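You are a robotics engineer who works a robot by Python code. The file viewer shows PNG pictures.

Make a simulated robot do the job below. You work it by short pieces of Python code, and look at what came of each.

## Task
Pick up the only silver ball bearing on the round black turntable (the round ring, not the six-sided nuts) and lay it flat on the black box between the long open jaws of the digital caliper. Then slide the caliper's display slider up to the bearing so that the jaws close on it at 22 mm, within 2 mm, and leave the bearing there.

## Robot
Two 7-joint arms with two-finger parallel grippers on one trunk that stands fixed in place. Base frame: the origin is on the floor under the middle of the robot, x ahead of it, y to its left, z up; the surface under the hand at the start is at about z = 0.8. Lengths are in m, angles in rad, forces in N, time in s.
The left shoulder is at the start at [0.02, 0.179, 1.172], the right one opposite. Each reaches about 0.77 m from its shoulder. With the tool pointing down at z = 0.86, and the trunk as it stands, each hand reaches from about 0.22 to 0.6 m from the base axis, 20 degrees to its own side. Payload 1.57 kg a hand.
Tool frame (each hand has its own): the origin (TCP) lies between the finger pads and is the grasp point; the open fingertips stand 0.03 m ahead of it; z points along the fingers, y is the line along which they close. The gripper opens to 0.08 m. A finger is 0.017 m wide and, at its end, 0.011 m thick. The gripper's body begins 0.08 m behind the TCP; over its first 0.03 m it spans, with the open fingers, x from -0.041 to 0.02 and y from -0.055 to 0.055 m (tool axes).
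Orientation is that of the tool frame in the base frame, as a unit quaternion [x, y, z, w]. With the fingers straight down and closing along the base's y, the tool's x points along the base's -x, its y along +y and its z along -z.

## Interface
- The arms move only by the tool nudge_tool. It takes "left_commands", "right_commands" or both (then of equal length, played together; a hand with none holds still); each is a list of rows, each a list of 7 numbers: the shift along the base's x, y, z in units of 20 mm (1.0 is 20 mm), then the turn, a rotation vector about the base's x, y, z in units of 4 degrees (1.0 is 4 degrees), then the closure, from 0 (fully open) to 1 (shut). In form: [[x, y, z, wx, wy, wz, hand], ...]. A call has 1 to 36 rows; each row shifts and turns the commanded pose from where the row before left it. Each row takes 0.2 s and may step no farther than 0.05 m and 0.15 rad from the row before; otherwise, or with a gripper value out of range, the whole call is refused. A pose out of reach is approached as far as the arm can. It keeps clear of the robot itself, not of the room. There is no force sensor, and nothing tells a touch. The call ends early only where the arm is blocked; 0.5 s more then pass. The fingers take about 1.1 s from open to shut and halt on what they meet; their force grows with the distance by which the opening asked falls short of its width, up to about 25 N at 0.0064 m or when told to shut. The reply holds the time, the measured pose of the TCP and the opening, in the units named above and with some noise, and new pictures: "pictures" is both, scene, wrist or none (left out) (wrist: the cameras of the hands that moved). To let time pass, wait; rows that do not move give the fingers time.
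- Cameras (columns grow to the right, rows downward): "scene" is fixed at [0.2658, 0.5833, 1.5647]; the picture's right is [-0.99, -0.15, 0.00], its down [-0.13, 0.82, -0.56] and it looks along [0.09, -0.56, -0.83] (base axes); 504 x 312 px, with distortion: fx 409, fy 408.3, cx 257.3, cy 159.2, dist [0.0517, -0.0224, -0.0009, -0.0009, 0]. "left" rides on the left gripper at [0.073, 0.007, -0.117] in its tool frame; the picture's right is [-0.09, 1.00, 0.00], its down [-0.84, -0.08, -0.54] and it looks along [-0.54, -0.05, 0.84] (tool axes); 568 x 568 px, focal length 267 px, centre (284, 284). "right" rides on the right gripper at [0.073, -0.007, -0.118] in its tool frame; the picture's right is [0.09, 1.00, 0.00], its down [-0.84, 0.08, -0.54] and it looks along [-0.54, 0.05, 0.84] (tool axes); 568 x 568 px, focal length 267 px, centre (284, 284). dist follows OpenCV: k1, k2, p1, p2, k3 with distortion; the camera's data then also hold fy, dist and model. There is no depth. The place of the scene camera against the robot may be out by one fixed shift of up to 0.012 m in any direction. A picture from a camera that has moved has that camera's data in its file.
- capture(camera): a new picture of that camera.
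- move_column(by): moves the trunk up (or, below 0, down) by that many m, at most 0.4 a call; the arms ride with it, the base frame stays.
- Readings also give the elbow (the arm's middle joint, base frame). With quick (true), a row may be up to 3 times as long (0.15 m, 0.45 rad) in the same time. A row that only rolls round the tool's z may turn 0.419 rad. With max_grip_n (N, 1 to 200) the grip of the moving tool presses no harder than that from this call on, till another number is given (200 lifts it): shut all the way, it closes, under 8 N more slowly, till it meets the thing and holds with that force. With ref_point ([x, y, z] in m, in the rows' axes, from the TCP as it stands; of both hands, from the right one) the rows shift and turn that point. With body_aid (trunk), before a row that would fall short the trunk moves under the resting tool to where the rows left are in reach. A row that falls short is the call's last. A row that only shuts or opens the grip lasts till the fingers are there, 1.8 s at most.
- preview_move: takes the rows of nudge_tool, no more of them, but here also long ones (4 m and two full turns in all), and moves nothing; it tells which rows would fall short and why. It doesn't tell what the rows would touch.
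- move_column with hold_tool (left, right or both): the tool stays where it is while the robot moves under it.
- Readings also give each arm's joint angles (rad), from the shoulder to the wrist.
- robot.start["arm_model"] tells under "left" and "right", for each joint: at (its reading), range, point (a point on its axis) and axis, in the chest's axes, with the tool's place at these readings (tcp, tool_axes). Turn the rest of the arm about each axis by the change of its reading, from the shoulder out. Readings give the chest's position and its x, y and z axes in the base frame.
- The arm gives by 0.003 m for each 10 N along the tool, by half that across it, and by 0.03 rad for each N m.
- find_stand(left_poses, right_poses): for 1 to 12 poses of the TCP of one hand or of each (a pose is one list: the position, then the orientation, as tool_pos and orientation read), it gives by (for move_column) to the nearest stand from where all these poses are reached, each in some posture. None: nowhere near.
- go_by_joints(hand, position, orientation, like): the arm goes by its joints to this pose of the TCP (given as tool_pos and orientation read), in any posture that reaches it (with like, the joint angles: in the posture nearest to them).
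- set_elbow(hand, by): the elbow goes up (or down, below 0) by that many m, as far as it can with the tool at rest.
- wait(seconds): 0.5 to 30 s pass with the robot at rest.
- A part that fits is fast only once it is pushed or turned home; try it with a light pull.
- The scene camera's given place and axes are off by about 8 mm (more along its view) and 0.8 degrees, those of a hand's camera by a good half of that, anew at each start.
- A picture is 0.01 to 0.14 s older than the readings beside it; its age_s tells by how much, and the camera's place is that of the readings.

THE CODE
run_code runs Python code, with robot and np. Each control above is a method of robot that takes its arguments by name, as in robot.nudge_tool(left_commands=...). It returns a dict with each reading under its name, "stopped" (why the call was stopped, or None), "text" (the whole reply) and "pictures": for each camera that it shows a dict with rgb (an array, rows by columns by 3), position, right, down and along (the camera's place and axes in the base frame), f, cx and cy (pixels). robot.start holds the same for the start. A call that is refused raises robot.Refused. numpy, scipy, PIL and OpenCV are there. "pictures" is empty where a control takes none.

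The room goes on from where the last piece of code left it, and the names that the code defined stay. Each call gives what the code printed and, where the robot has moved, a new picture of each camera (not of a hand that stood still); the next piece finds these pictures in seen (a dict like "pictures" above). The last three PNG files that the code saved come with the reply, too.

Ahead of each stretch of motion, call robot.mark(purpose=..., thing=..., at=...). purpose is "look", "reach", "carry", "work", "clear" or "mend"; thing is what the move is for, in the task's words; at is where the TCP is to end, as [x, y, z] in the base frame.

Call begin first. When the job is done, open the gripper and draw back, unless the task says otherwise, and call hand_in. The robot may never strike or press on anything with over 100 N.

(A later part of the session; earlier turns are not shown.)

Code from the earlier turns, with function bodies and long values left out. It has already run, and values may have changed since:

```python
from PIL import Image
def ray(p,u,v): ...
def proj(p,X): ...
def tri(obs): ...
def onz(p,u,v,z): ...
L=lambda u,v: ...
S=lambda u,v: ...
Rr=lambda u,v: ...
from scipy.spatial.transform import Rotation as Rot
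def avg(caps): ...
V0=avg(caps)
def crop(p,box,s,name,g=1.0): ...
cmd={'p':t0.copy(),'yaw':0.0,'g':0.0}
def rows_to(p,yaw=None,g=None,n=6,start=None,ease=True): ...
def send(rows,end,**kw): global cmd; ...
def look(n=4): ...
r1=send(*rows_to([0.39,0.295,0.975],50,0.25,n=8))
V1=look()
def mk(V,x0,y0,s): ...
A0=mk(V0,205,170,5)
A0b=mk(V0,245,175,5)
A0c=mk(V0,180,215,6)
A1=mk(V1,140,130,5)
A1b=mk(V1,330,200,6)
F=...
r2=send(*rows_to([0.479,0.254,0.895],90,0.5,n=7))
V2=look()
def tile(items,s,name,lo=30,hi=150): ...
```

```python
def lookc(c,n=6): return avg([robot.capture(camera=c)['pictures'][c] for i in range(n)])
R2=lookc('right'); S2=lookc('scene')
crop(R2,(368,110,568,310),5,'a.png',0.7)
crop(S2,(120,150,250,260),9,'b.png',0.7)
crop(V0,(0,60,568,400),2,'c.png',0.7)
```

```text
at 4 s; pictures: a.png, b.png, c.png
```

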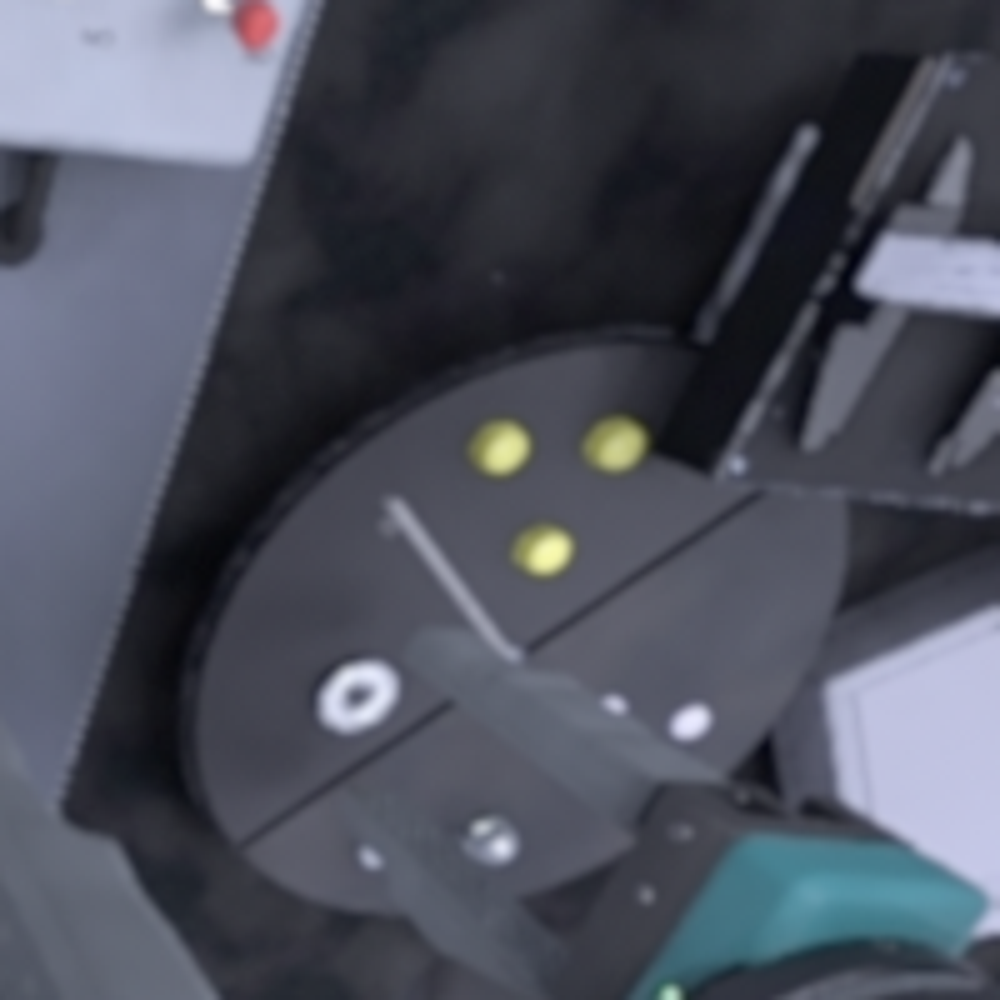

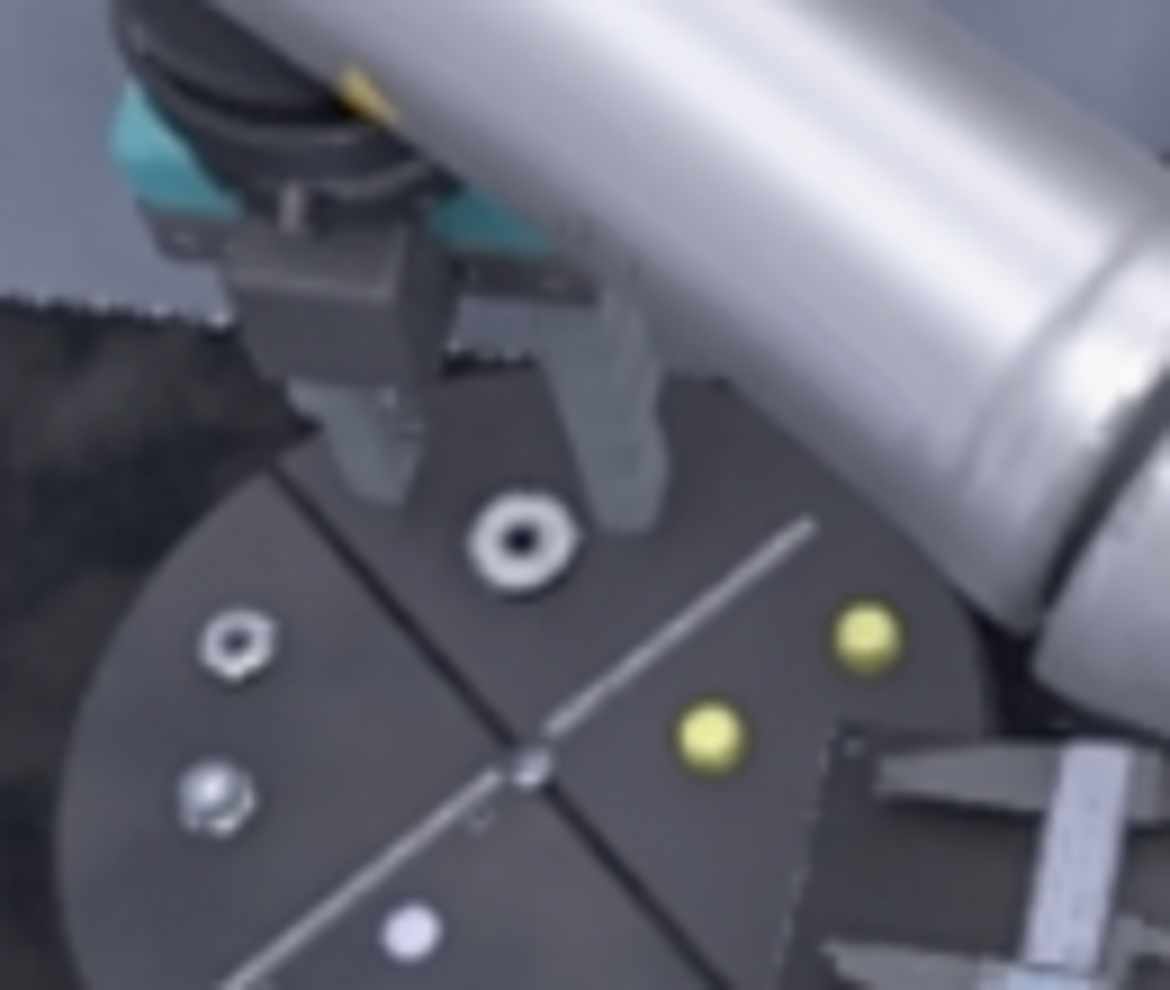

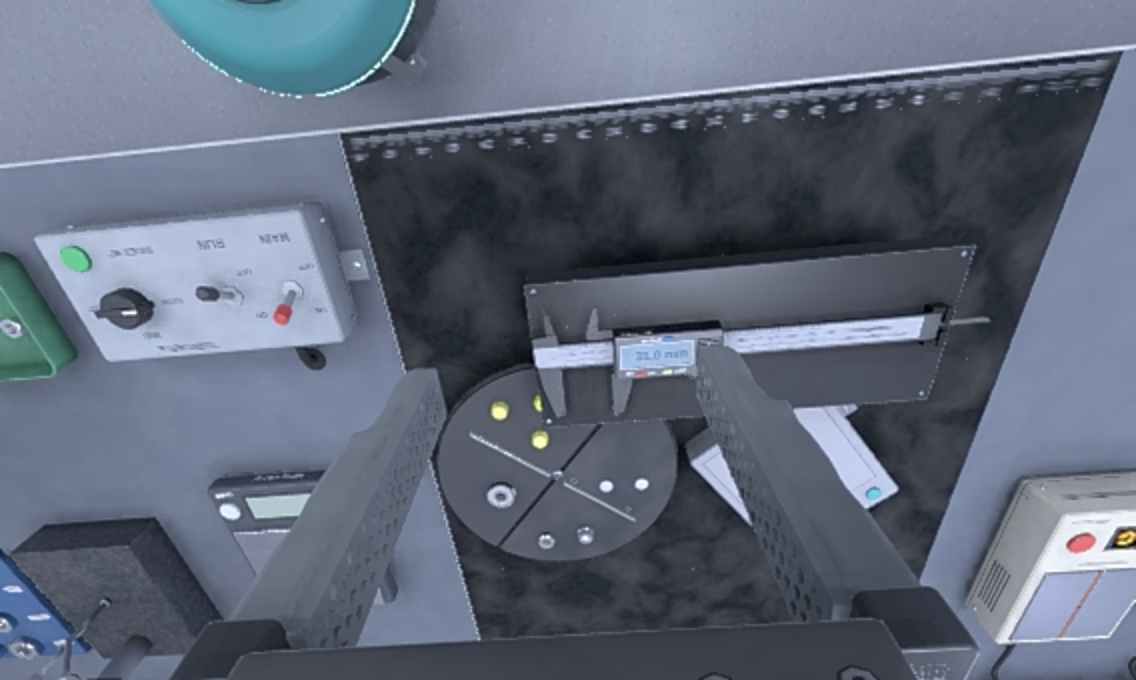

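```python
from scipy.optimize import least_squares
A2=mk(V2,200,170,6); A2b=mk(V2,368,160,5)
F['bearing'].append(A2(487,402)); F['centre'].append(A2(608,696)); F['y1'].append(A2(1122,429)); F['y2'].append(A2(1119,652))
F['w1'].append(A2(531,913)); F['screw1'].append(A2b(203,763)); F['screw2'].append(A2b(852,721)); F['be1'].append(A2b(657,758))
F['line1'].append(A2(1000,245)); F['d2'].append(A2b(474,1070)); F['d1'].append(A2b(580,1064)); F['fixroot'].append(A2b(513,851))
F['sq1']=[A1(409,310),A2(918,284)]
F['sq2']=[A1(473,566),A2(648,611)]
F['sq3']=[A1(529,676),A0(410,652)]
F['sq4']=[A1(571,862),A0(545,722)]
del F['be4'], F['be2']
RR=mk(R2,368,110,5); SS=mk(S2,120,150,9)
ext={'bearing':[RR(359,695),SS(522,539)],'centre':[SS(531,766),Rr(407,661)],'y1':[RR(503,448),SS(868,634)],'y2':[RR(546,551),SS(711,735)],
'w1':[Rr(507,714),SS(411,932)],'w2':[RR(691,722),S(256,494)],'screw1':[RR(737,465),SS(853,743)],'screw2':[RR(954,77)],'be1':[RR(889,235),SS(1132,745)],'line1':[RR(392,501),SS(813,521)],
'red':[S(594,474)],'blue':[S(650,530)]}
for k in ext: F[k]+=ext[k]
# nominal mount from the camera data
def Rcam(p): 
    M=np.array([p['right'],p['down'],p['along']]).T; U,_,Vt=np.linalg.svd(M); return U@Vt
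Rm=np.mean([Rot.from_quat(q).as_matrix().T@Rcam(V) for q,V in((robot.start['left_orientation'],V0),(r1['left_orientation'],V1),(r2['left_orientation'],V2))],0)
U,_,Vt=np.linalg.svd(Rm);Rm=U@Vt; tm=np.array([0.0727,0.0069,-0.1172])
print(Rm)
def tool(V):
    Rt=Rcam(V)@Rm.T; return np.array(V['position'])-Rt@tm,Rt
for V in (V0,V1,V2): print(tool(V)[0],Rot.from_matrix(tool(V)[1]).as_quat())
tips=[(V0,.0799,(218.2,244.2),(349.0,233.8)),(V1,.0598,(234.0,243.0),(332.3,235.2)),(V2,.0401,(249.2,242.0),(316.6,236.0))]
def kind(p):
    if 'dist' in p: return 2
    return 1 if abs(p['position'][1]+.004)<.003 else 0
def corr(p,c,e=None):
    q=dict(p); Rc=Rcam(p); pos=np.array(p['position'])+Rc@c[3:]; Rc=Rc@Rot.from_rotvec(c[:3]).as_matrix()
    if e is not None:
        pos=pos+e[3:]; Rc=Rot.from_rotvec(e[:3]).as_matrix()@Rc
    q.update(position=pos,right=Rc[:,0],down=Rc[:,1],along=Rc[:,2]); return q
def BA(F,views,tips,usetips=True,useext=True,verbose=True):
    keys=list(F); X0=np.array([tri([o for o in F[k] if kind(o[0])==0])[0] for k in keys])
    nv=len(views)
    def vi(p):
        for i,V in enumerate(views):
            if V is p: return i
    def unpack(x): return x[:18].reshape(3,6),x[18:18+6*nv].reshape(nv,6),x[18+6*nv:21+6*nv],x[21+6*nv:].reshape(-1,3)
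    def res(x):
        C,E,tp,X=unpack(x); r=[]; cache={}
        for k,Xk in zip(keys,X):
            for p,u,v in F[k]:
                kd=kind(p)
                if kd and not useext: continue
                if id(p) not in cache: cache[id(p)]=corr(p,C[kd],E[vi(p)] if kd==0 else None)
                r+=list((proj(cache[id(p)],Xk)-[u+.5,v+.5])/(0.3 if kd==0 else .45))
        if usetips:
          for V,op,l,rr in tips:
            t,Rt=tool(V); q=corr(V,C[0])
            for sg,uv in((-1,l),(1,rr)):
                r+=list((proj(q,t+Rt@np.array([.0085+tp[0],sg*(op/2+tp[1]),.03+tp[2]]))-uv)/.3)
        r+=list(tp/[.001,.001,.0007])
        r+=list((C/np.array([[.005]*3+[.003,.003,.005],[.005]*3+[.003,.003,.005],[.01]*3+[.008,.008,.01]])).ravel())
        r+=list((E/np.array([.0007]*3+[.0003]*3)).ravel())
        return np.array(r)
    x0=np.r_[np.zeros(21+6*nv),X0.ravel()]
    s=least_squares(res,x0,x_scale=.001,loss='soft_l1')
    C,E,tp,X=unpack(s.x); sd=np.sqrt(np.diag(np.linalg.inv(s.jac.T@s.jac)))
    if verbose: print('cost',s.cost,len(s.fun)-len(x0),'\nC',C,'\nsd',sd[:6],'\ntp',tp,'\nE',E)
    return C,E,tp,dict(zip(keys,X)),dict(zip(keys,sd[21+6*nv:].reshape(-1,3)))
for ut in (False,True):
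    C,E,tp,X,SD=BA(F,[V0,V1,V2],tips,ut)
    for k in (X if ut else ['bearing','screw1']): print(k,X[k],SD[k])
```

```text
[[-0.0919 -0.837  -0.5395]
 [ 0.9958 -0.0774 -0.0497]
 [-0.0002 -0.5418  0.8405]]
[0.2933 0.3258 1.0546] [-0.0001  1.     -0.0003  0.0003]
[0.3912 0.2938 0.9741] [-0.422   0.9066  0.0008  0.0017]
[0.4803 0.2542 0.893 ] [ 0.7082 -0.706   0.0008  0.0004]
cost 162.70884627411635 92 
C [[-0.0013  0.0033 -0.008   0.0002 -0.0003 -0.0014]
 [ 0.0028  0.0023  0.      0.0011 -0.0003 -0.0041]
 [-0.0093 -0.0029  0.0074 -0.008   0.0155  0.0193]] 
sd [0.0026 0.0033 0.0045 0.0011 0.002  0.003 ] 
tp [ 0. -0.  0.] 
E [[-0.      0.0001 -0.0001 -0.0002 -0.     -0.    ]
 [ 0.0001 -0.0001  0.      0.002   0.0003 -0.0001]
 [-0.      0.      0.0002 -0.0001 -0.0002  0.0001]]
bearing [0.4816 0.2557 0.8313] [0.0008 0.0008 0.0036]
screw1 [0.3959 0.305  0.8648] [0.0007 0.0007 0.0035]
cost 167.52116223167644 104 
C [[-0.0024  0.0032 -0.0069 -0.0005  0.0021 -0.0066]
 [ 0.0012  0.0014  0.0015 -0.      0.0017 -0.0096]
 [-0.0097 -0.0032  0.0084 -0.0075  0.0115  0.0136]] 
sd [0.0026 0.0026 0.0021 0.0005 0.001  0.0016] 
tp [-0.0003  0.0008  0.0002] 
E [[ 0.0002 -0.     -0.0001 -0.0001  0.      0.    ]
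 [ 0.0001 -0.0002  0.0001  0.0018  0.0004 -0.    ]
 [-0.0002  0.0001  0.0004 -0.0004 -0.0007 -0.    ]]
bearing [0.4819 0.2549 0.8362] [0.0007 0.0008 0.002 ]
centre [0.4692 0.3027 0.8297] [0.0006 0.0007 0.0019]
y1 [0.4046 0.2657 0.8346] [0.0006 0.0007 0.0018]
y2 [0.4295 0.2923 0.84  ] [0.0008 0.0008 0.0021]
w1 [0.4829 0.3408 0.8309] [0.0007 0.0008 0.002 ]
w2 [0.4832 0.3697 0.8308] [0.0008 0.0008 0.0021]
screw1 [0.396  0.3044 0.87  ] [0.0006 0.0006 0.0017]
screw2 [0.3088 0.3039 0.8703] [0.0008 0.0005 0.0017]
screw3 [0.3081 0.5461 0.8701] [0.0009 0.001  0.0019]
be1 [0.3405 0.3017 0.8781] [0.0007 0.0005 0.0017]
be3 [0.3398 0.529  0.8774] [0.0009 0.0011 0.0021]
red [0.3582 0.3647 0.8868] [0.0007 0.0006 0.0018]
yel [0.358  0.3793 0.8875] [0.0007 0.0006 0.0018]
blue [0.3371 0.3801 0.8871] [0.0007 0.0006 0.0018]
d1 [0.3399 0.3521 0.887 ] [0.0007 0.0005 0.0017]
d2 [0.3548 0.3526 0.8868] [0.0007 0.0007 0.0017]
d3 [0.3545 0.3943 0.8885] [0.0008 0.0009 0.0022]
d4 [0.3396 0.3947 0.886 ] [0.0008 0.0008 0.002 ]
fixtip [0.3884 0.3159 0.8763] [0.0007 0.0007 0.0022]
fixroot [0.3545 0.3169 0.8781] [0.0007 0.0005 0.0017]
line1 [0.4216 0.241  0.8349] [0.0006 0.0007 0.0019]
line2 [0.5163 0.3633 0.8364] [0.0014 0.001  0.0025]
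sq1 [0.43   0.2459 0.8319] [0.0006 0.0007 0.0019]
sq2 [0.4634 0.2889 0.831 ] [0.0006 0.0008 0.002 ]
sq3 [0.4756 0.3153 0.831 ] [0.0012 0.0008 0.0026]
sq4 [0.5097 0.3582 0.8292] [0.0013 0.0009 0.0025]
at 4 s; pictures: none, as the robot has not moved
```

```python
F['y2']=[o for o in F['y2'] if o[0] is not V2]
for ut in (False,True):
    C,E,tp,X,SD=BA(F,[V0,V1,V2],tips,ut)
    for k in (X if ut else ['bearing','screw1']): print(k,X[k],SD[k])
views=[V0,V1,V2]
def cv(p):
    kd=kind(p); e=None
    for i,V in enumerate(views):
        if V is p: e=E[i]
    return corr(p,C[kd],e)
for k in F:
    rr=[np.round(proj(cv(p),X[k])-[u+.5,v+.5],1) for p,u,v in F[k]]
    if np.abs(rr).max()>.6: print(k,rr)
t,Rt=tool(V2)
from PIL import ImageDraw
def overlay(p,box,s,name,polys,g=.7):
    im=crop(p,box,s,name,g); d=ImageDraw.Draw(im); q=cv(p)
    for pl in polys:
        uv=[tuple((proj(q,x)-box[:2])*s) for x in pl]; d.line(uv+[uv[0]],fill=(255,0,0),width=1)
    im.save(name)
def fingers(V,op):
    t,Rt=tool(V); return [[t+Rt@np.array([sx*.0085,sg*(op/2+dy),.03]) for sx,dy in((1,.001),(1,.011),(-1,.011),(-1,.001))] for sg in(-1,1)]
overlay(R2,(418,210,518,310),10,'a.png',fingers(V2,.04))
overlay(S2,(140,180,210,230),14,'b.png',fingers(V2,.04))
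```

```text
cost 36.74991539881482 90 
C [[-0.0008  0.0034 -0.0082  0.0002 -0.0002 -0.0011]
 [ 0.0031  0.0018  0.      0.001  -0.0002 -0.0041]
 [-0.0099 -0.0033  0.0072 -0.0079  0.0153  0.0194]] 
sd [0.0025 0.0033 0.0045 0.0011 0.002  0.0029] 
tp [0. 0. 0.] 
E [[-0.      0.0001 -0.0001 -0.0002 -0.     -0.    ]
 [ 0.0001 -0.0001  0.      0.002   0.0003 -0.0001]
 [-0.      0.      0.0001 -0.0001 -0.0002  0.0001]]
bearing [0.4816 0.2558 0.8311] [0.0008 0.0008 0.0036]
screw1 [0.3959 0.3051 0.8646] [0.0007 0.0007 0.0034]
cost 41.86359245732653 102 
C [[-0.002   0.0033 -0.007  -0.0005  0.0022 -0.0065]
 [ 0.0015  0.0009  0.0016 -0.0001  0.0019 -0.0098]
 [-0.0101 -0.0035  0.0083 -0.0074  0.0113  0.0135]] 
sd [0.0026 0.0026 0.0021 0.0005 0.001  0.0016] 
tp [-0.0003  0.0008  0.0002] 
E [[ 0.0002 -0.     -0.0001 -0.0001  0.      0.    ]
 [ 0.0001 -0.0002  0.0001  0.0019  0.0003 -0.    ]
 [-0.0002  0.      0.0004 -0.0005 -0.0007 -0.    ]]
bearing [0.4819 0.2549 0.8362] [0.0007 0.0008 0.002 ]
centre [0.4692 0.3027 0.8296] [0.0007 0.0007 0.002 ]
y1 [0.4046 0.2657 0.8345] [0.0006 0.0007 0.0018]
y2 [0.4321 0.2926 0.8349] [0.0007 0.0007 0.002 ]
w1 [0.4829 0.3409 0.8307] [0.0007 0.0008 0.002 ]
w2 [0.4834 0.3698 0.8304] [0.0008 0.0008 0.0021]
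screw1 [0.396  0.3044 0.8699] [0.0006 0.0006 0.0017]
screw2 [0.3088 0.3039 0.8703] [0.0008 0.0005 0.0017]
screw3 [0.3081 0.5463 0.8699] [0.0009 0.001  0.0019]
be1 [0.3405 0.3017 0.8781] [0.0007 0.0005 0.0017]
be3 [0.3398 0.5291 0.8772] [0.0009 0.0011 0.0021]
red [0.3582 0.3647 0.8867] [0.0007 0.0006 0.0018]
yel [0.358  0.3793 0.8874] [0.0007 0.0006 0.0018]
blue [0.3371 0.3801 0.8869] [0.0007 0.0006 0.0018]
d1 [0.34   0.3521 0.8869] [0.0007 0.0005 0.0017]
d2 [0.3548 0.3526 0.8867] [0.0007 0.0006 0.0017]
d3 [0.3545 0.3943 0.8883] [0.0008 0.0009 0.0022]
d4 [0.3396 0.3948 0.8858] [0.0008 0.0008 0.002 ]
fixtip [0.3884 0.3159 0.8761] [0.0008 0.0007 0.0022]
fixroot [0.3545 0.3169 0.8781] [0.0007 0.0005 0.0017]
line1 [0.4216 0.241  0.8349] [0.0007 0.0007 0.0019]
line2 [0.5165 0.3634 0.8361] [0.0014 0.001  0.0025]
sq1 [0.43   0.2458 0.832 ] [0.0007 0.0007 0.0019]
sq2 [0.4633 0.2888 0.831 ] [0.0007 0.0008 0.002 ]
sq3 [0.4757 0.3154 0.8307] [0.0012 0.0008 0.0026]
sq4 [0.5098 0.3583 0.8289] [0.0014 0.0009 0.0026]
be3 [array([0.2, 0.5]), array([ 0.1, -0.7])]
d3 [array([-0.3, -0.7]), array([-0. ,  0.5])]
fixroot [array([-0. , -0.2]), array([-0.1,  1.5]), array([ 0.1, -0.2])]
at 4 s; pictures: a.png, b.png
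```

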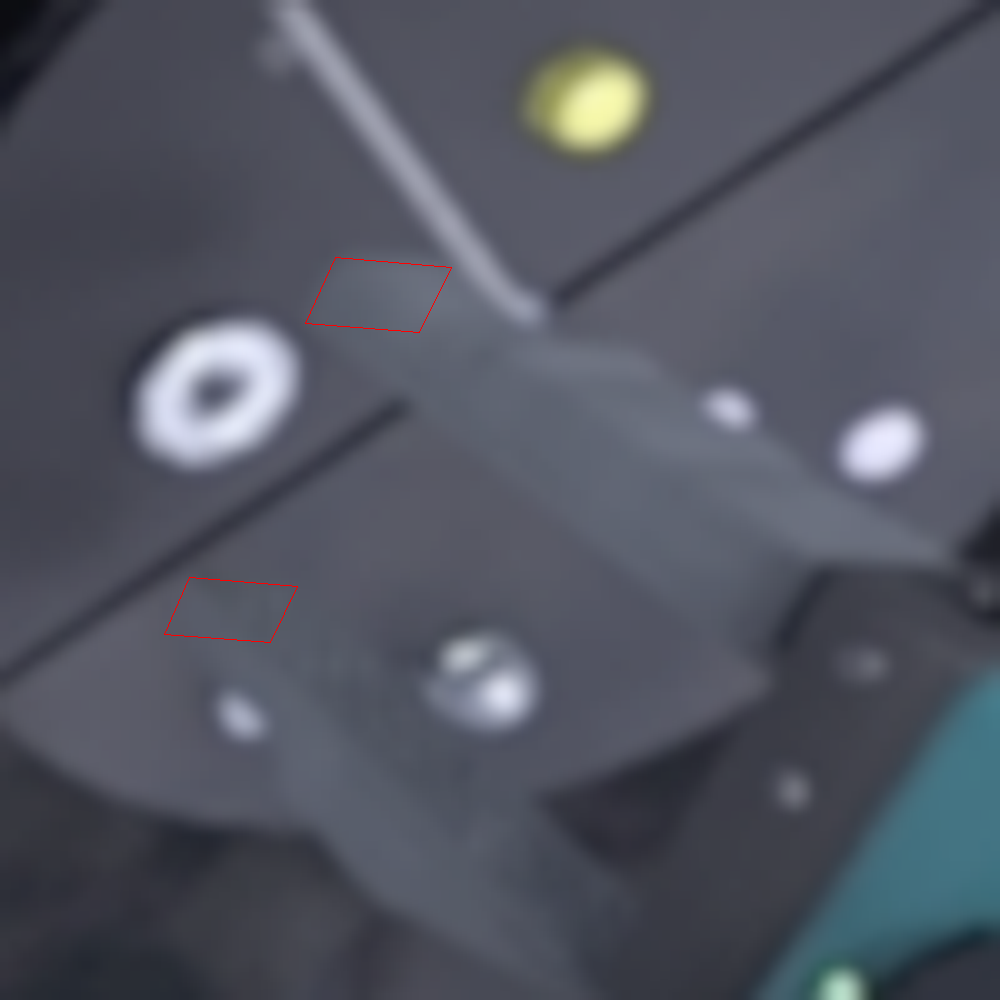

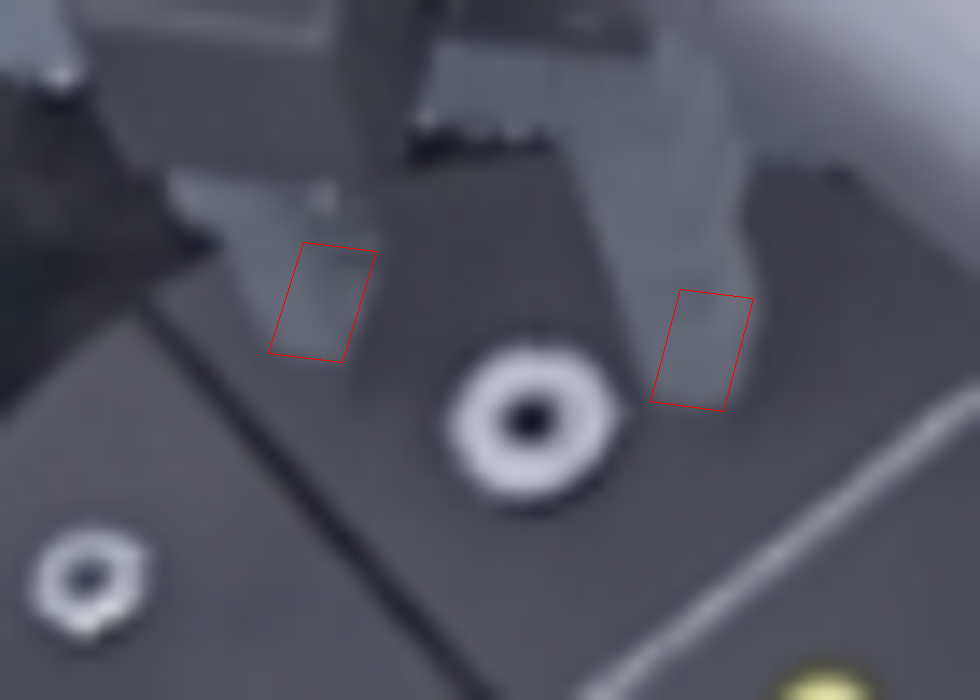

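```python
robot.mark(purpose='reach',thing='silver ball bearing',at=[0.4815,0.255,0.861])
r3=send(*rows_to([0.4811,0.2554,0.8632],90,0.58,n=4))
V3=look()
print(tool(V3)[0])
def circle(c,r,n=40): return [np.array(c)+[r*np.cos(a),r*np.sin(a),0] for a in np.linspace(0,2*np.pi,n,endpoint=False)]
crop(V3,(200,190,400,350),6,'a.png',0.7)
overlay(V3,(235,215,335,295),10,'b.png',fingers(V3,r3['left_opening'])+[circle(X['bearing'],.011),circle(X['bearing']-[0,0,.007],.011)])
```

```text
stopped None t 5.5 pos [0.4818, 0.2546, 0.8626] cmd [0.4811 0.2554 0.8632] q [0.708, -0.706, 0.0, 0.0] open 0.0376 J [1.035, 0.716, -0.995, 1.314, 1.136, -1.655, 2.037]
[0.4824 0.2549 0.8615]
at 5 s; pictures: scene, left, a.png, b.png
```

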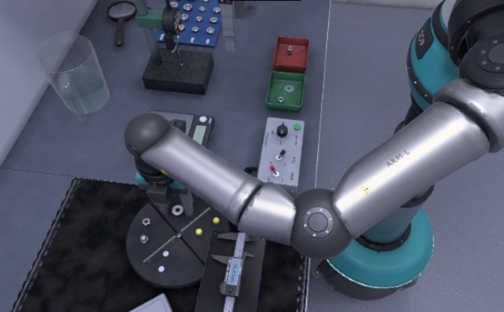

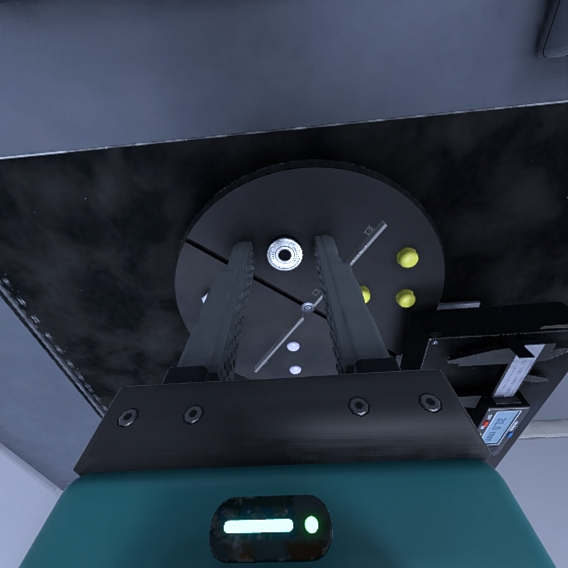

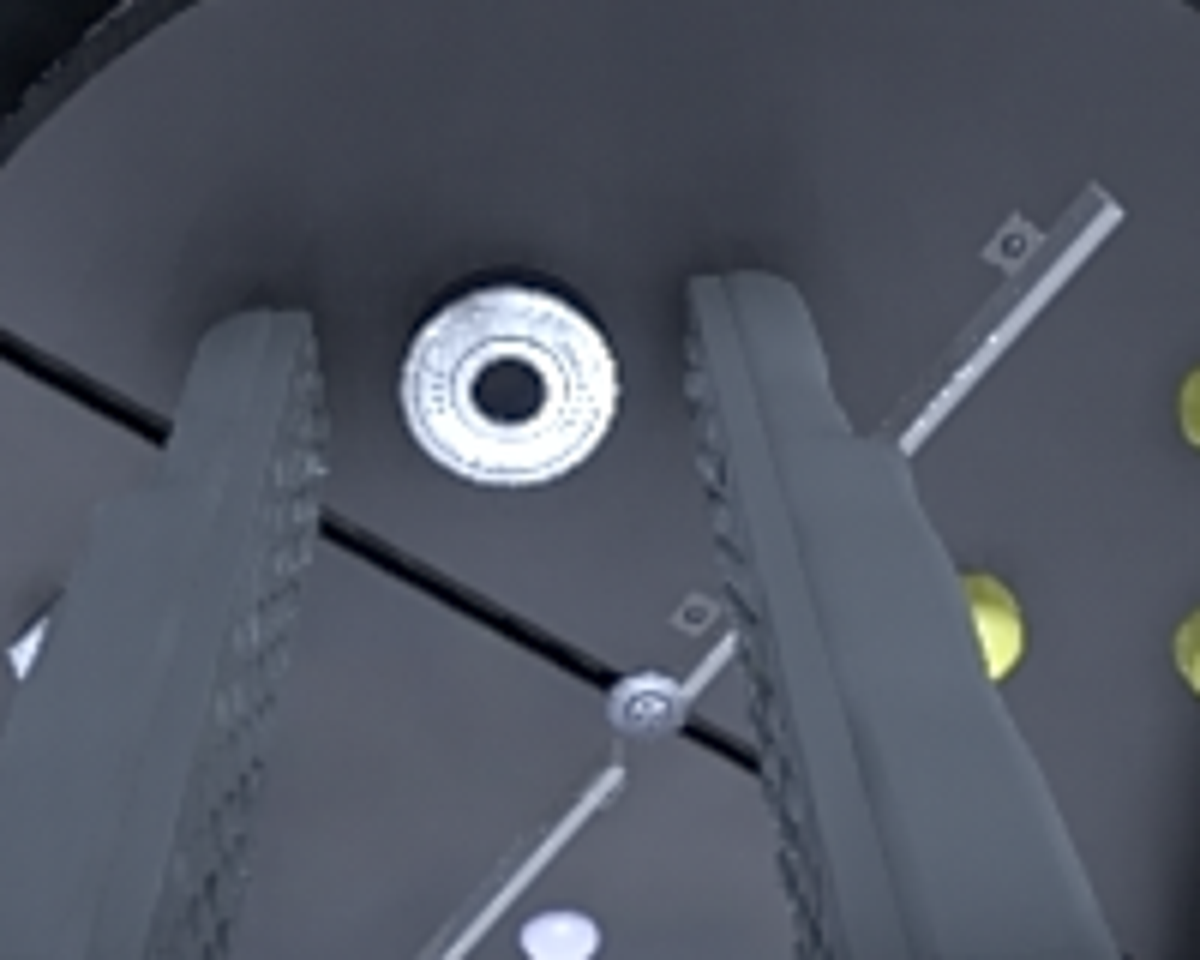

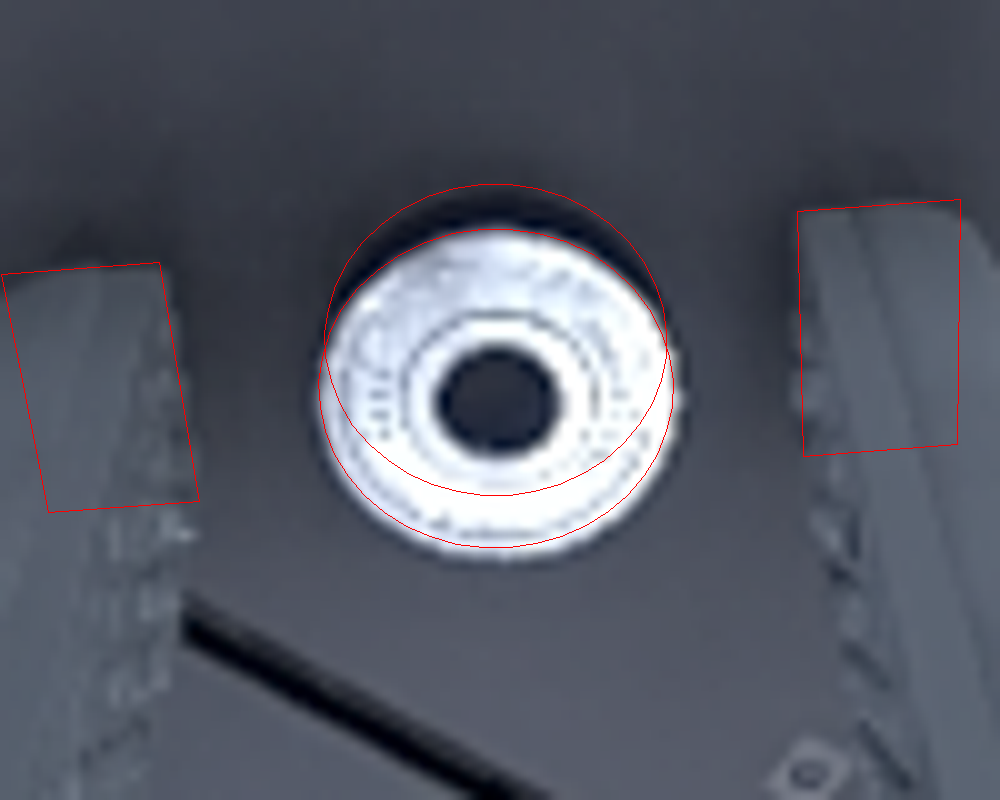

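```python
A3=mk(V3,200,190,6)
crop(V3,(408,290,568,460),6,'b.png',0.6)
robot.mark(purpose='reach',thing='silver ball bearing',at=[0.4815,0.255,0.861])
r4=send([[0,0,0,0,0,0,1.0]],dict(cmd,g=1.0),max_grip_n=15)
V4=look()
print(tool(V4)[0])
overlay(V4,(235,215,335,295),10,'a.png',fingers(V4,r4['left_opening'])+[circle(X['bearing'],.011)])
```

```text
stopped None t 6.4 pos [0.4817, 0.2545, 0.8625] cmd [0.4811 0.2554 0.8632] q [0.708, -0.706, 0.0, 0.0] open 0.0215 J [1.035, 0.716, -0.995, 1.314, 1.136, -1.655, 2.037]
[0.4823 0.2548 0.8615]
at 6 s; pictures: scene, left, b.png, a.png
```

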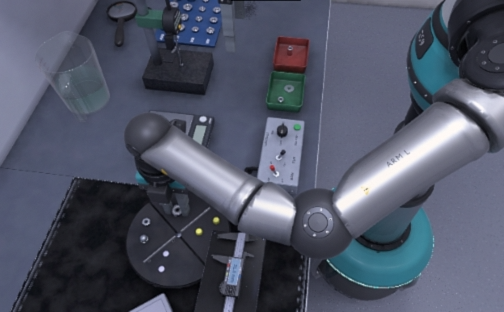

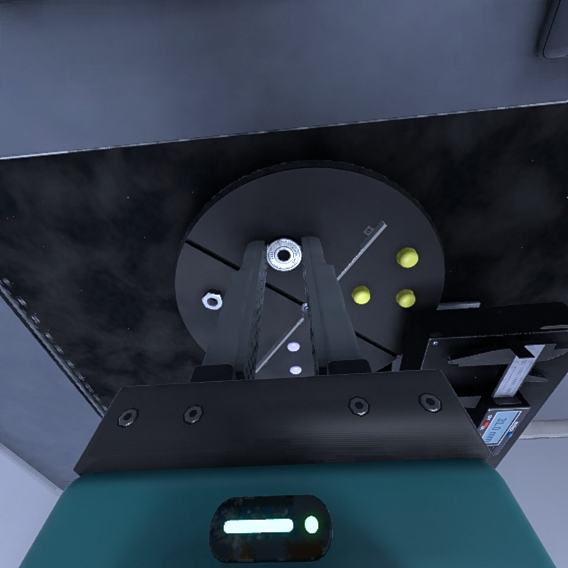

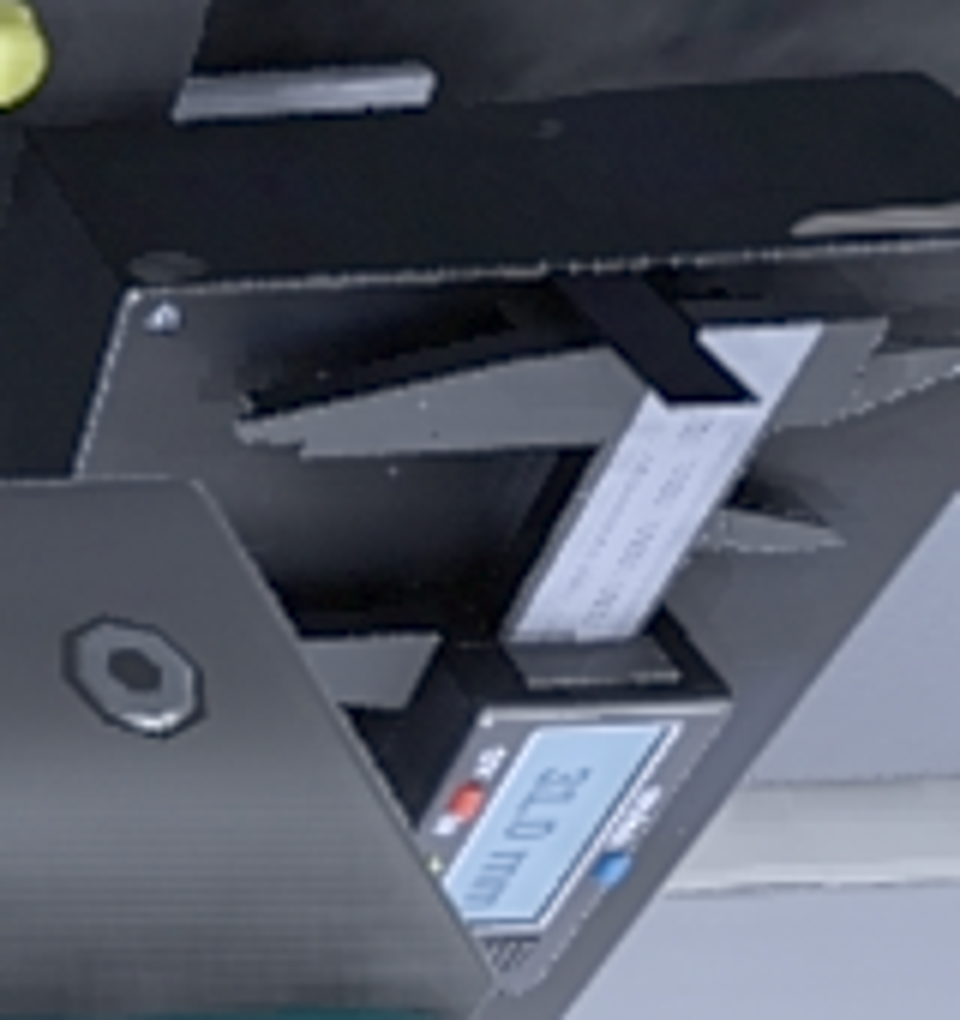

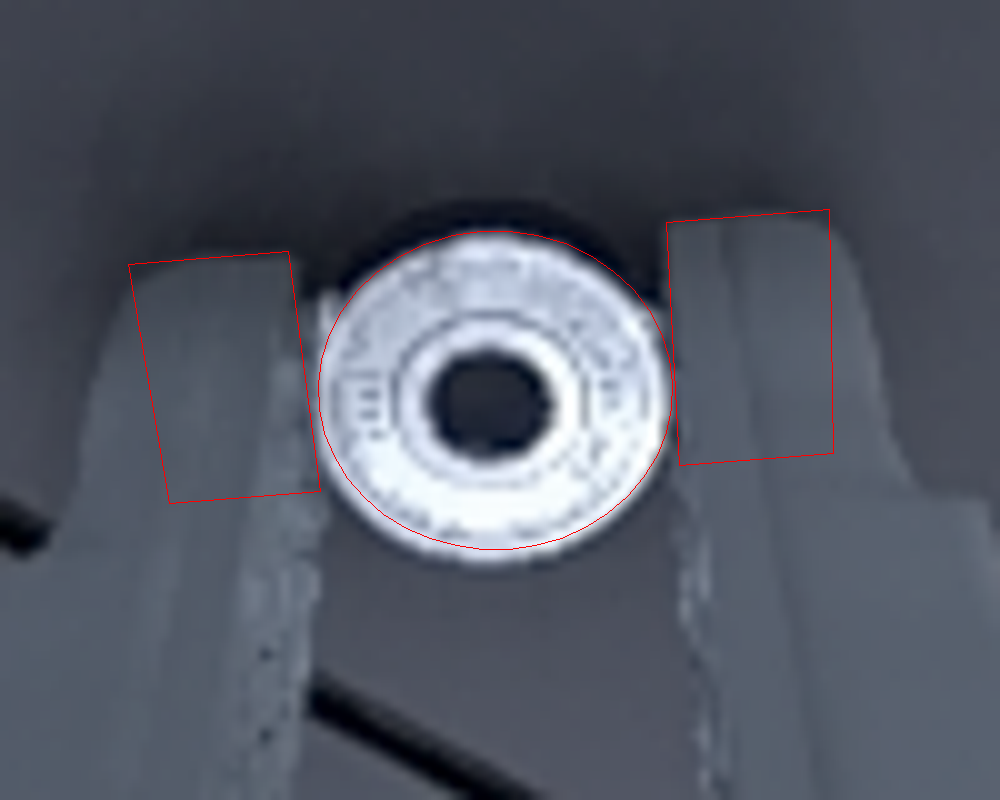

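```python
A3b=mk(V3,408,290,6)
F['bearing'].append(A3(510,387)); F['centre'].append(A3(647,707)); F['sq1'].append(A3(1013,245)); F['sq2'].append(A3(695,614)); F['line1'].append(A3(1111,201))
F['screw1'].append(A3b(163,318)); F['be1'].append(A3b(824,323)); F['red'].append(A3b(466,801)); F['blue'].append(A3b(611,869)); F['d1'].append(A3b(676,726)); F['d2'].append(A3b(540,729)); F['d4'].append(A3b(533,918))
F['fixroot']=[F['fixroot'][0],F['fixroot'][2],A3b(615,443)]
F['postA']=[A2b(540,810),A3b(668,405)];F['postB']=[A2b(603,803),A3b(757,402)]
F['boxc1']=[A2b(175,740),A3b(130,292),A1(717,463)]
F['fixstep']=[A2b(300,860),A3b(302,457)]
F['fixend']=[A2b(258,845),A3b(234,430),A1(806,476)]
F['slf1']=[A2b(437,1050),A3b(480,706),A1b(165,228)]
F['slf2']=[A2b(612,1043),A3b(731,700),A1b(314,104)]
F['movroot']=[A2b(412,1001),A3b(442,634)]
views=[V0,V1,V2,V3]
tips.append((V3,.0376,(235+16.3,215+26.3),(235+79.8,215+21.2)))
C,E,tp,X,SD=BA(F,views,tips[:3])
for k in X: print(k,X[k],SD[k])
t,Rt=tool(V4)
for uv in [(850,240),(880,380),(910,490),(985,500)]:
    o,d=ray(cv(V4),235+uv[0]/10,215+uv[1]/10); o=Rt.T@(o-t); d=Rt.T@d
    print('finger edge',o+d*(.0085-o[0])/d[0])
```

```text
cost 78.31801164242816 142 
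C [[-0.0023  0.0026 -0.0061 -0.0004  0.0023 -0.006 ]
 [ 0.0015  0.0013  0.0016  0.      0.0019 -0.0094]
 [-0.0107 -0.0041  0.0094 -0.0071  0.0112  0.0155]] 
sd [0.0022 0.0024 0.002  0.0004 0.001  0.0016] 
tp [-0.0006  0.0007  0.0002] 
E [[ 0.0002  0.      0.     -0.0001  0.      0.    ]
 [-0.     -0.0004  0.0003  0.0017  0.0001  0.    ]
 [-0.      0.0001  0.0012 -0.0006 -0.0009  0.0001]
 [-0.0001  0.0001 -0.0019  0.      0.0001 -0.0002]]
bearing [0.4818 0.2549 0.8367] [0.0004 0.0007 0.0019]
centre [0.469  0.3026 0.8303] [0.0004 0.0006 0.0018]
y1 [0.4046 0.2657 0.8348] [0.0005 0.0006 0.0018]
y2 [0.4321 0.2925 0.8352] [0.0005 0.0006 0.0019]
w1 [0.4827 0.3406 0.8311] [0.0005 0.0007 0.0019]
w2 [0.4833 0.3694 0.8309] [0.0007 0.0007 0.002 ]
screw1 [0.3961 0.3043 0.8702] [0.0005 0.0005 0.0017]
screw2 [0.309  0.3039 0.8704] [0.0007 0.0005 0.0017]
screw3 [0.3086 0.5458 0.87  ] [0.0008 0.0009 0.0019]
be1 [0.3406 0.3016 0.8783] [0.0006 0.0005 0.0017]
be3 [0.3402 0.5287 0.8773] [0.0008 0.001  0.0021]
red [0.3584 0.3644 0.8871] [0.0006 0.0005 0.0017]
yel [0.3582 0.3791 0.8875] [0.0006 0.0006 0.0018]
blue [0.3374 0.3799 0.8872] [0.0006 0.0005 0.0017]
d1 [0.3402 0.3522 0.8868] [0.0006 0.0005 0.0017]
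d2 [0.3548 0.3522 0.887 ] [0.0006 0.0005 0.0017]
d3 [0.3547 0.3941 0.8885] [0.0007 0.0008 0.0022]
d4 [0.3398 0.3949 0.8853] [0.0006 0.0005 0.0017]
fixtip [0.3885 0.3158 0.8764] [0.0006 0.0007 0.0022]
fixroot [0.3546 0.3165 0.8787] [0.0006 0.0006 0.0017]
line1 [0.4217 0.241  0.8347] [0.0005 0.0006 0.0018]
line2 [0.5162 0.363  0.8366] [0.0013 0.0009 0.0024]
sq1 [0.4301 0.2459 0.8319] [0.0004 0.0006 0.0018]
sq2 [0.4631 0.2887 0.8316] [0.0004 0.0007 0.0018]
sq3 [0.4755 0.3152 0.8311] [0.0011 0.0007 0.0025]
sq4 [0.5096 0.358  0.8294] [0.0012 0.0009 0.0025]
postA [0.3607 0.3013 0.8868] [0.0013 0.0014 0.002 ]
postB [0.3539 0.3004 0.8876] [0.0014 0.0013 0.002 ]
boxc1 [0.4    0.3004 0.8699] [0.0005 0.0006 0.0017]
fixstep [0.3843 0.3156 0.8789] [0.001  0.0015 0.002 ]
fixend [0.3904 0.3127 0.8776] [0.0005 0.0006 0.0017]
slf1 [0.3601 0.35   0.885 ] [0.0006 0.0005 0.0017]
slf2 [0.3353 0.3496 0.8857] [0.0006 0.0005 0.0017]
movroot [0.3614 0.3463 0.8788] [0.0012 0.0017 0.002 ]
finger edge [0.0085 0.0224 0.0246]
finger edge [0.0085 0.0219 0.006 ]
finger edge [ 0.0085  0.0219 -0.0063]
finger edge [ 0.0085  0.0254 -0.0079]
at 6 s; pictures: none, as the robot has not moved
```

```python
def bez(ctrl,n,g,yaw=None):
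    ctrl=np.array([cmd['p']]+list(ctrl),float); from math import comb
    m=len(ctrl)-1; tt=np.linspace(0,1,400)
    Pp=sum(comb(m,i)*((1-tt)**(m-i)*tt**i)[:,None]*ctrl[i] for i in range(m+1))
    s=np.r_[0,np.cumsum(np.linalg.norm(np.diff(Pp,axis=0),axis=1))]
    t=np.linspace(0,1,n+1); e=(0.35*t+0.65*(3*t**2-2*t**3))*s[-1]
    Q=np.array([np.interp(e,s,Pp[:,j]) for j in range(3)]).T
    gs=g if hasattr(g,'__len__') else [g]*n
    return [[*map(float,d/.02),0.,0.,0.,float(gg)] for d,gg in zip(np.diff(Q,axis=0),gs)],dict(cmd,p=ctrl[-1].copy(),g=gs[-1]),Q
rows,end,Q=bez([[0.4811,0.2554,0.95],[0.3803,0.3297,0.975],[0.3803,0.3297,0.921]],11,1.0)
print(Q)
robot.mark(purpose='carry',thing='silver ball bearing',at=[0.3815,0.329,0.902])
r5=send(rows,end)
V5=look()
print(tool(V5)[0])
crop(V5,(200,150,400,370),5,'a.png',0.7)
```

```text
[[0.4811 0.2554 0.8632]
 [0.4807 0.2557 0.8721]
 [0.4787 0.2572 0.8857]
 [0.4733 0.2611 0.9021]
 [0.4637 0.2682 0.9187]
 [0.4502 0.2782 0.9331]
 [0.434  0.2901 0.9435]
 [0.4167 0.3029 0.9488]
 [0.4003 0.315  0.9483]
 [0.3874 0.3245 0.9411]
 [0.3813 0.329  0.9298]
 [0.3803 0.3297 0.921 ]]
stopped None t 9.1 pos [0.381, 0.3315, 0.9199] cmd [0.3803 0.3297 0.921 ] q [0.708, -0.706, 0.0, 0.001] open 0.0215 J [0.881, 1.168, -0.845, 1.794, 1.34, -1.7, 2.089]
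[0.3814 0.3296 0.9207]
at 9 s; pictures: scene, left, a.png
```

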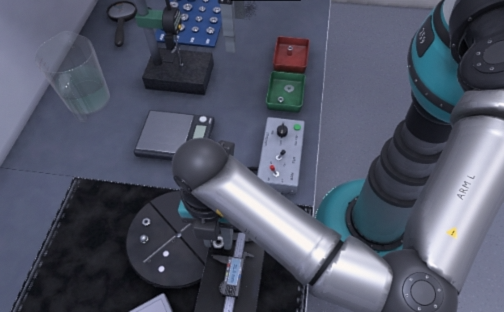

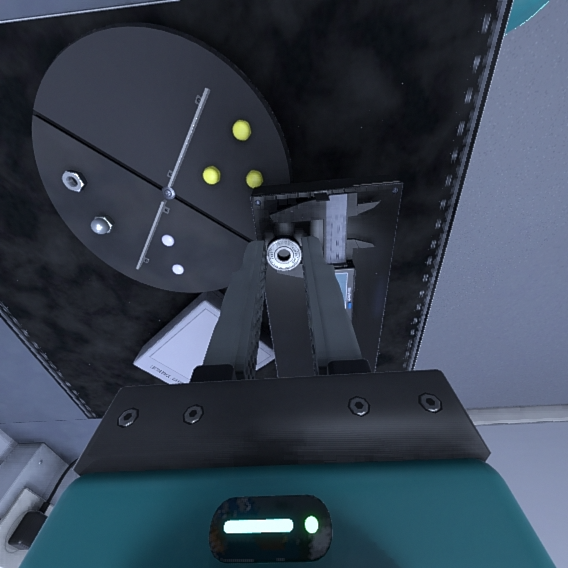

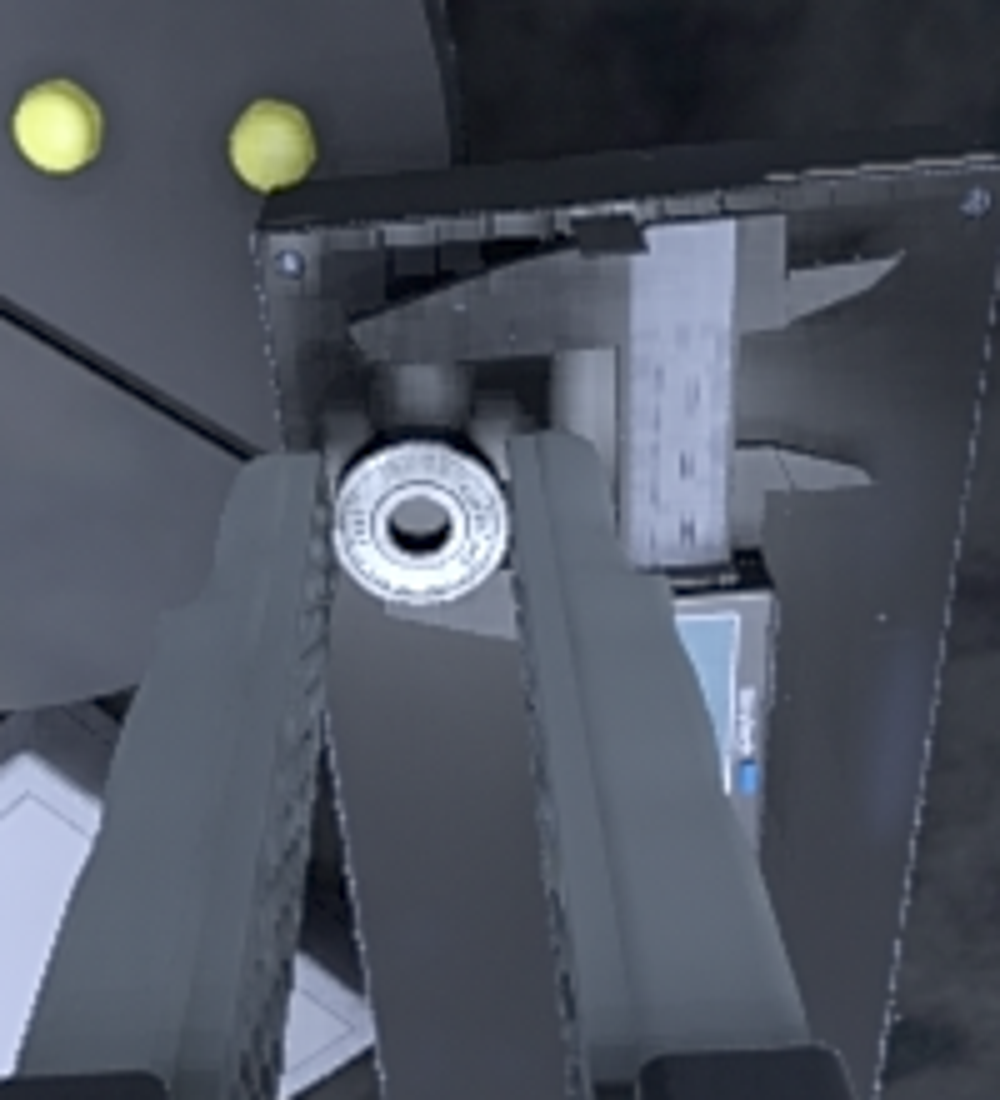

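```python
A5=mk(V5,200,150,5)
F['screw1'].append(A5(289,264)); F['screw2'].append(A5(976,202)); F['be1'].append(A5(735,219)); F['y2'].append(A5(56,127)); F['blue'].append(A5(749,777)); F['d1'].append(A5(737,616)); F['boxc1'].append(A5(254,232)); F['slf2'].append(A5(774,592))
F['inj1']=[A5(905,253),A2b(795,776),A1(1131,155)]
F['inj2']=[A5(873,481),A2b(695,935),A3b(848,545),A1(1240,304)]
views=[V0,V1,V2,V3,V5]
C,E,tp,X,SD=BA(F,views,tips[:3])
for k in ['bearing','screw1','screw2','boxc1','be1','fixroot','fixtip','fixstep','fixend','inj1','inj2','slf1','slf2','blue','red','d1','d2']: print(k,X[k],SD[k])
q=cv(V5)
for n,uv in {'jawface_root':(615,347),'jawface_mid':(500,356),'jawface_tip':(372,363),'jaw tip':(350,330),'beam edge a':(614,400),'beam edge b':(620,530),'scale edge a':(630,400),'scale edge b':(636,560),'scale far a':(731,400),'scale far b':(727,560),'mov back':(388,612)}.items():
    print(n,onz(q,200+uv[0]/5,150+uv[1]/5,X['be1'][2]))
t,Rt=tool(V5); t=t+E[4][3:]; print('tool',t)
print('held bearing top centre',onz(q,200+421/5,150+522/5,t[2]-(0.8615-X['bearing'][2])))
crop(V5,(255,185,365,285),11,'a.png',0.6)
```

```text
cost 92.06260054908961 166 
C [[-0.0035  0.0026 -0.0062 -0.0004  0.0021 -0.0055]
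 [ 0.0014  0.0017  0.0014  0.0001  0.0019 -0.0089]
 [-0.0099 -0.0046  0.0096 -0.0068  0.0118  0.0166]] 
sd [0.0022 0.0025 0.0019 0.0004 0.001  0.0016] 
tp [-0.0007  0.0006  0.0002] 
E [[ 0.0001  0.0002 -0.0001 -0.0002 -0.     -0.    ]
 [-0.0003 -0.0005  0.0003  0.0016 -0.0001  0.0001]
 [ 0.0001  0.0002  0.0017 -0.0006 -0.001   0.0002]
 [-0.      0.0002 -0.0013 -0.      0.0001 -0.    ]
 [ 0.0001 -0.0001 -0.0002  0.0002  0.0005 -0.0004]]
bearing [0.4817 0.2549 0.8369] [0.0003 0.0007 0.0019]
screw1 [0.3962 0.3043 0.8703] [0.0003 0.0005 0.0017]
screw2 [0.3092 0.3038 0.8704] [0.0005 0.0005 0.0017]
boxc1 [0.4002 0.3001 0.8701] [0.0003 0.0005 0.0017]
be1 [0.3408 0.3014 0.8783] [0.0004 0.0005 0.0017]
fixroot [0.3547 0.3164 0.8787] [0.0005 0.0006 0.0017]
fixtip [0.3886 0.3156 0.8764] [0.0006 0.0007 0.0022]
fixstep [0.3842 0.3157 0.8788] [0.001  0.0014 0.0021]
fixend [0.3904 0.3126 0.8776] [0.0004 0.0006 0.0017]
inj1 [0.3191 0.308  0.8761] [0.0005 0.0005 0.0017]
inj2 [0.3196 0.3393 0.8751] [0.0005 0.0005 0.0017]
slf1 [0.3602 0.3498 0.885 ] [0.0004 0.0005 0.0017]
slf2 [0.3352 0.3496 0.8856] [0.0004 0.0005 0.0017]
blue [0.3374 0.3798 0.8873] [0.0004 0.0005 0.0017]
red [0.3584 0.3642 0.8872] [0.0004 0.0005 0.0017]
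d1 [0.3402 0.3521 0.8868] [0.0004 0.0005 0.0017]
d2 [0.3548 0.352  0.887 ] [0.0005 0.0005 0.0017]
jawface_root [0.3554 0.3161 0.8783]
jawface_mid [0.3701 0.3161 0.8783]
jawface_tip [0.3865 0.3156 0.8783]
jaw tip [0.3888 0.3111 0.8783]
beam edge a [0.3556 0.3232 0.8783]
beam edge b [0.3548 0.3423 0.8783]
scale edge a [0.3535 0.3234 0.8783]
scale edge b [0.3526 0.3472 0.8783]
scale far a [0.3404 0.3245 0.8783]
scale far b [0.3399 0.3482 0.8783]
mov back [0.388  0.3527 0.8783]
tool [0.3815 0.3301 0.9203]
held bearing top centre [0.3814 0.33   0.8957]
at 9 s; pictures: a.png
```

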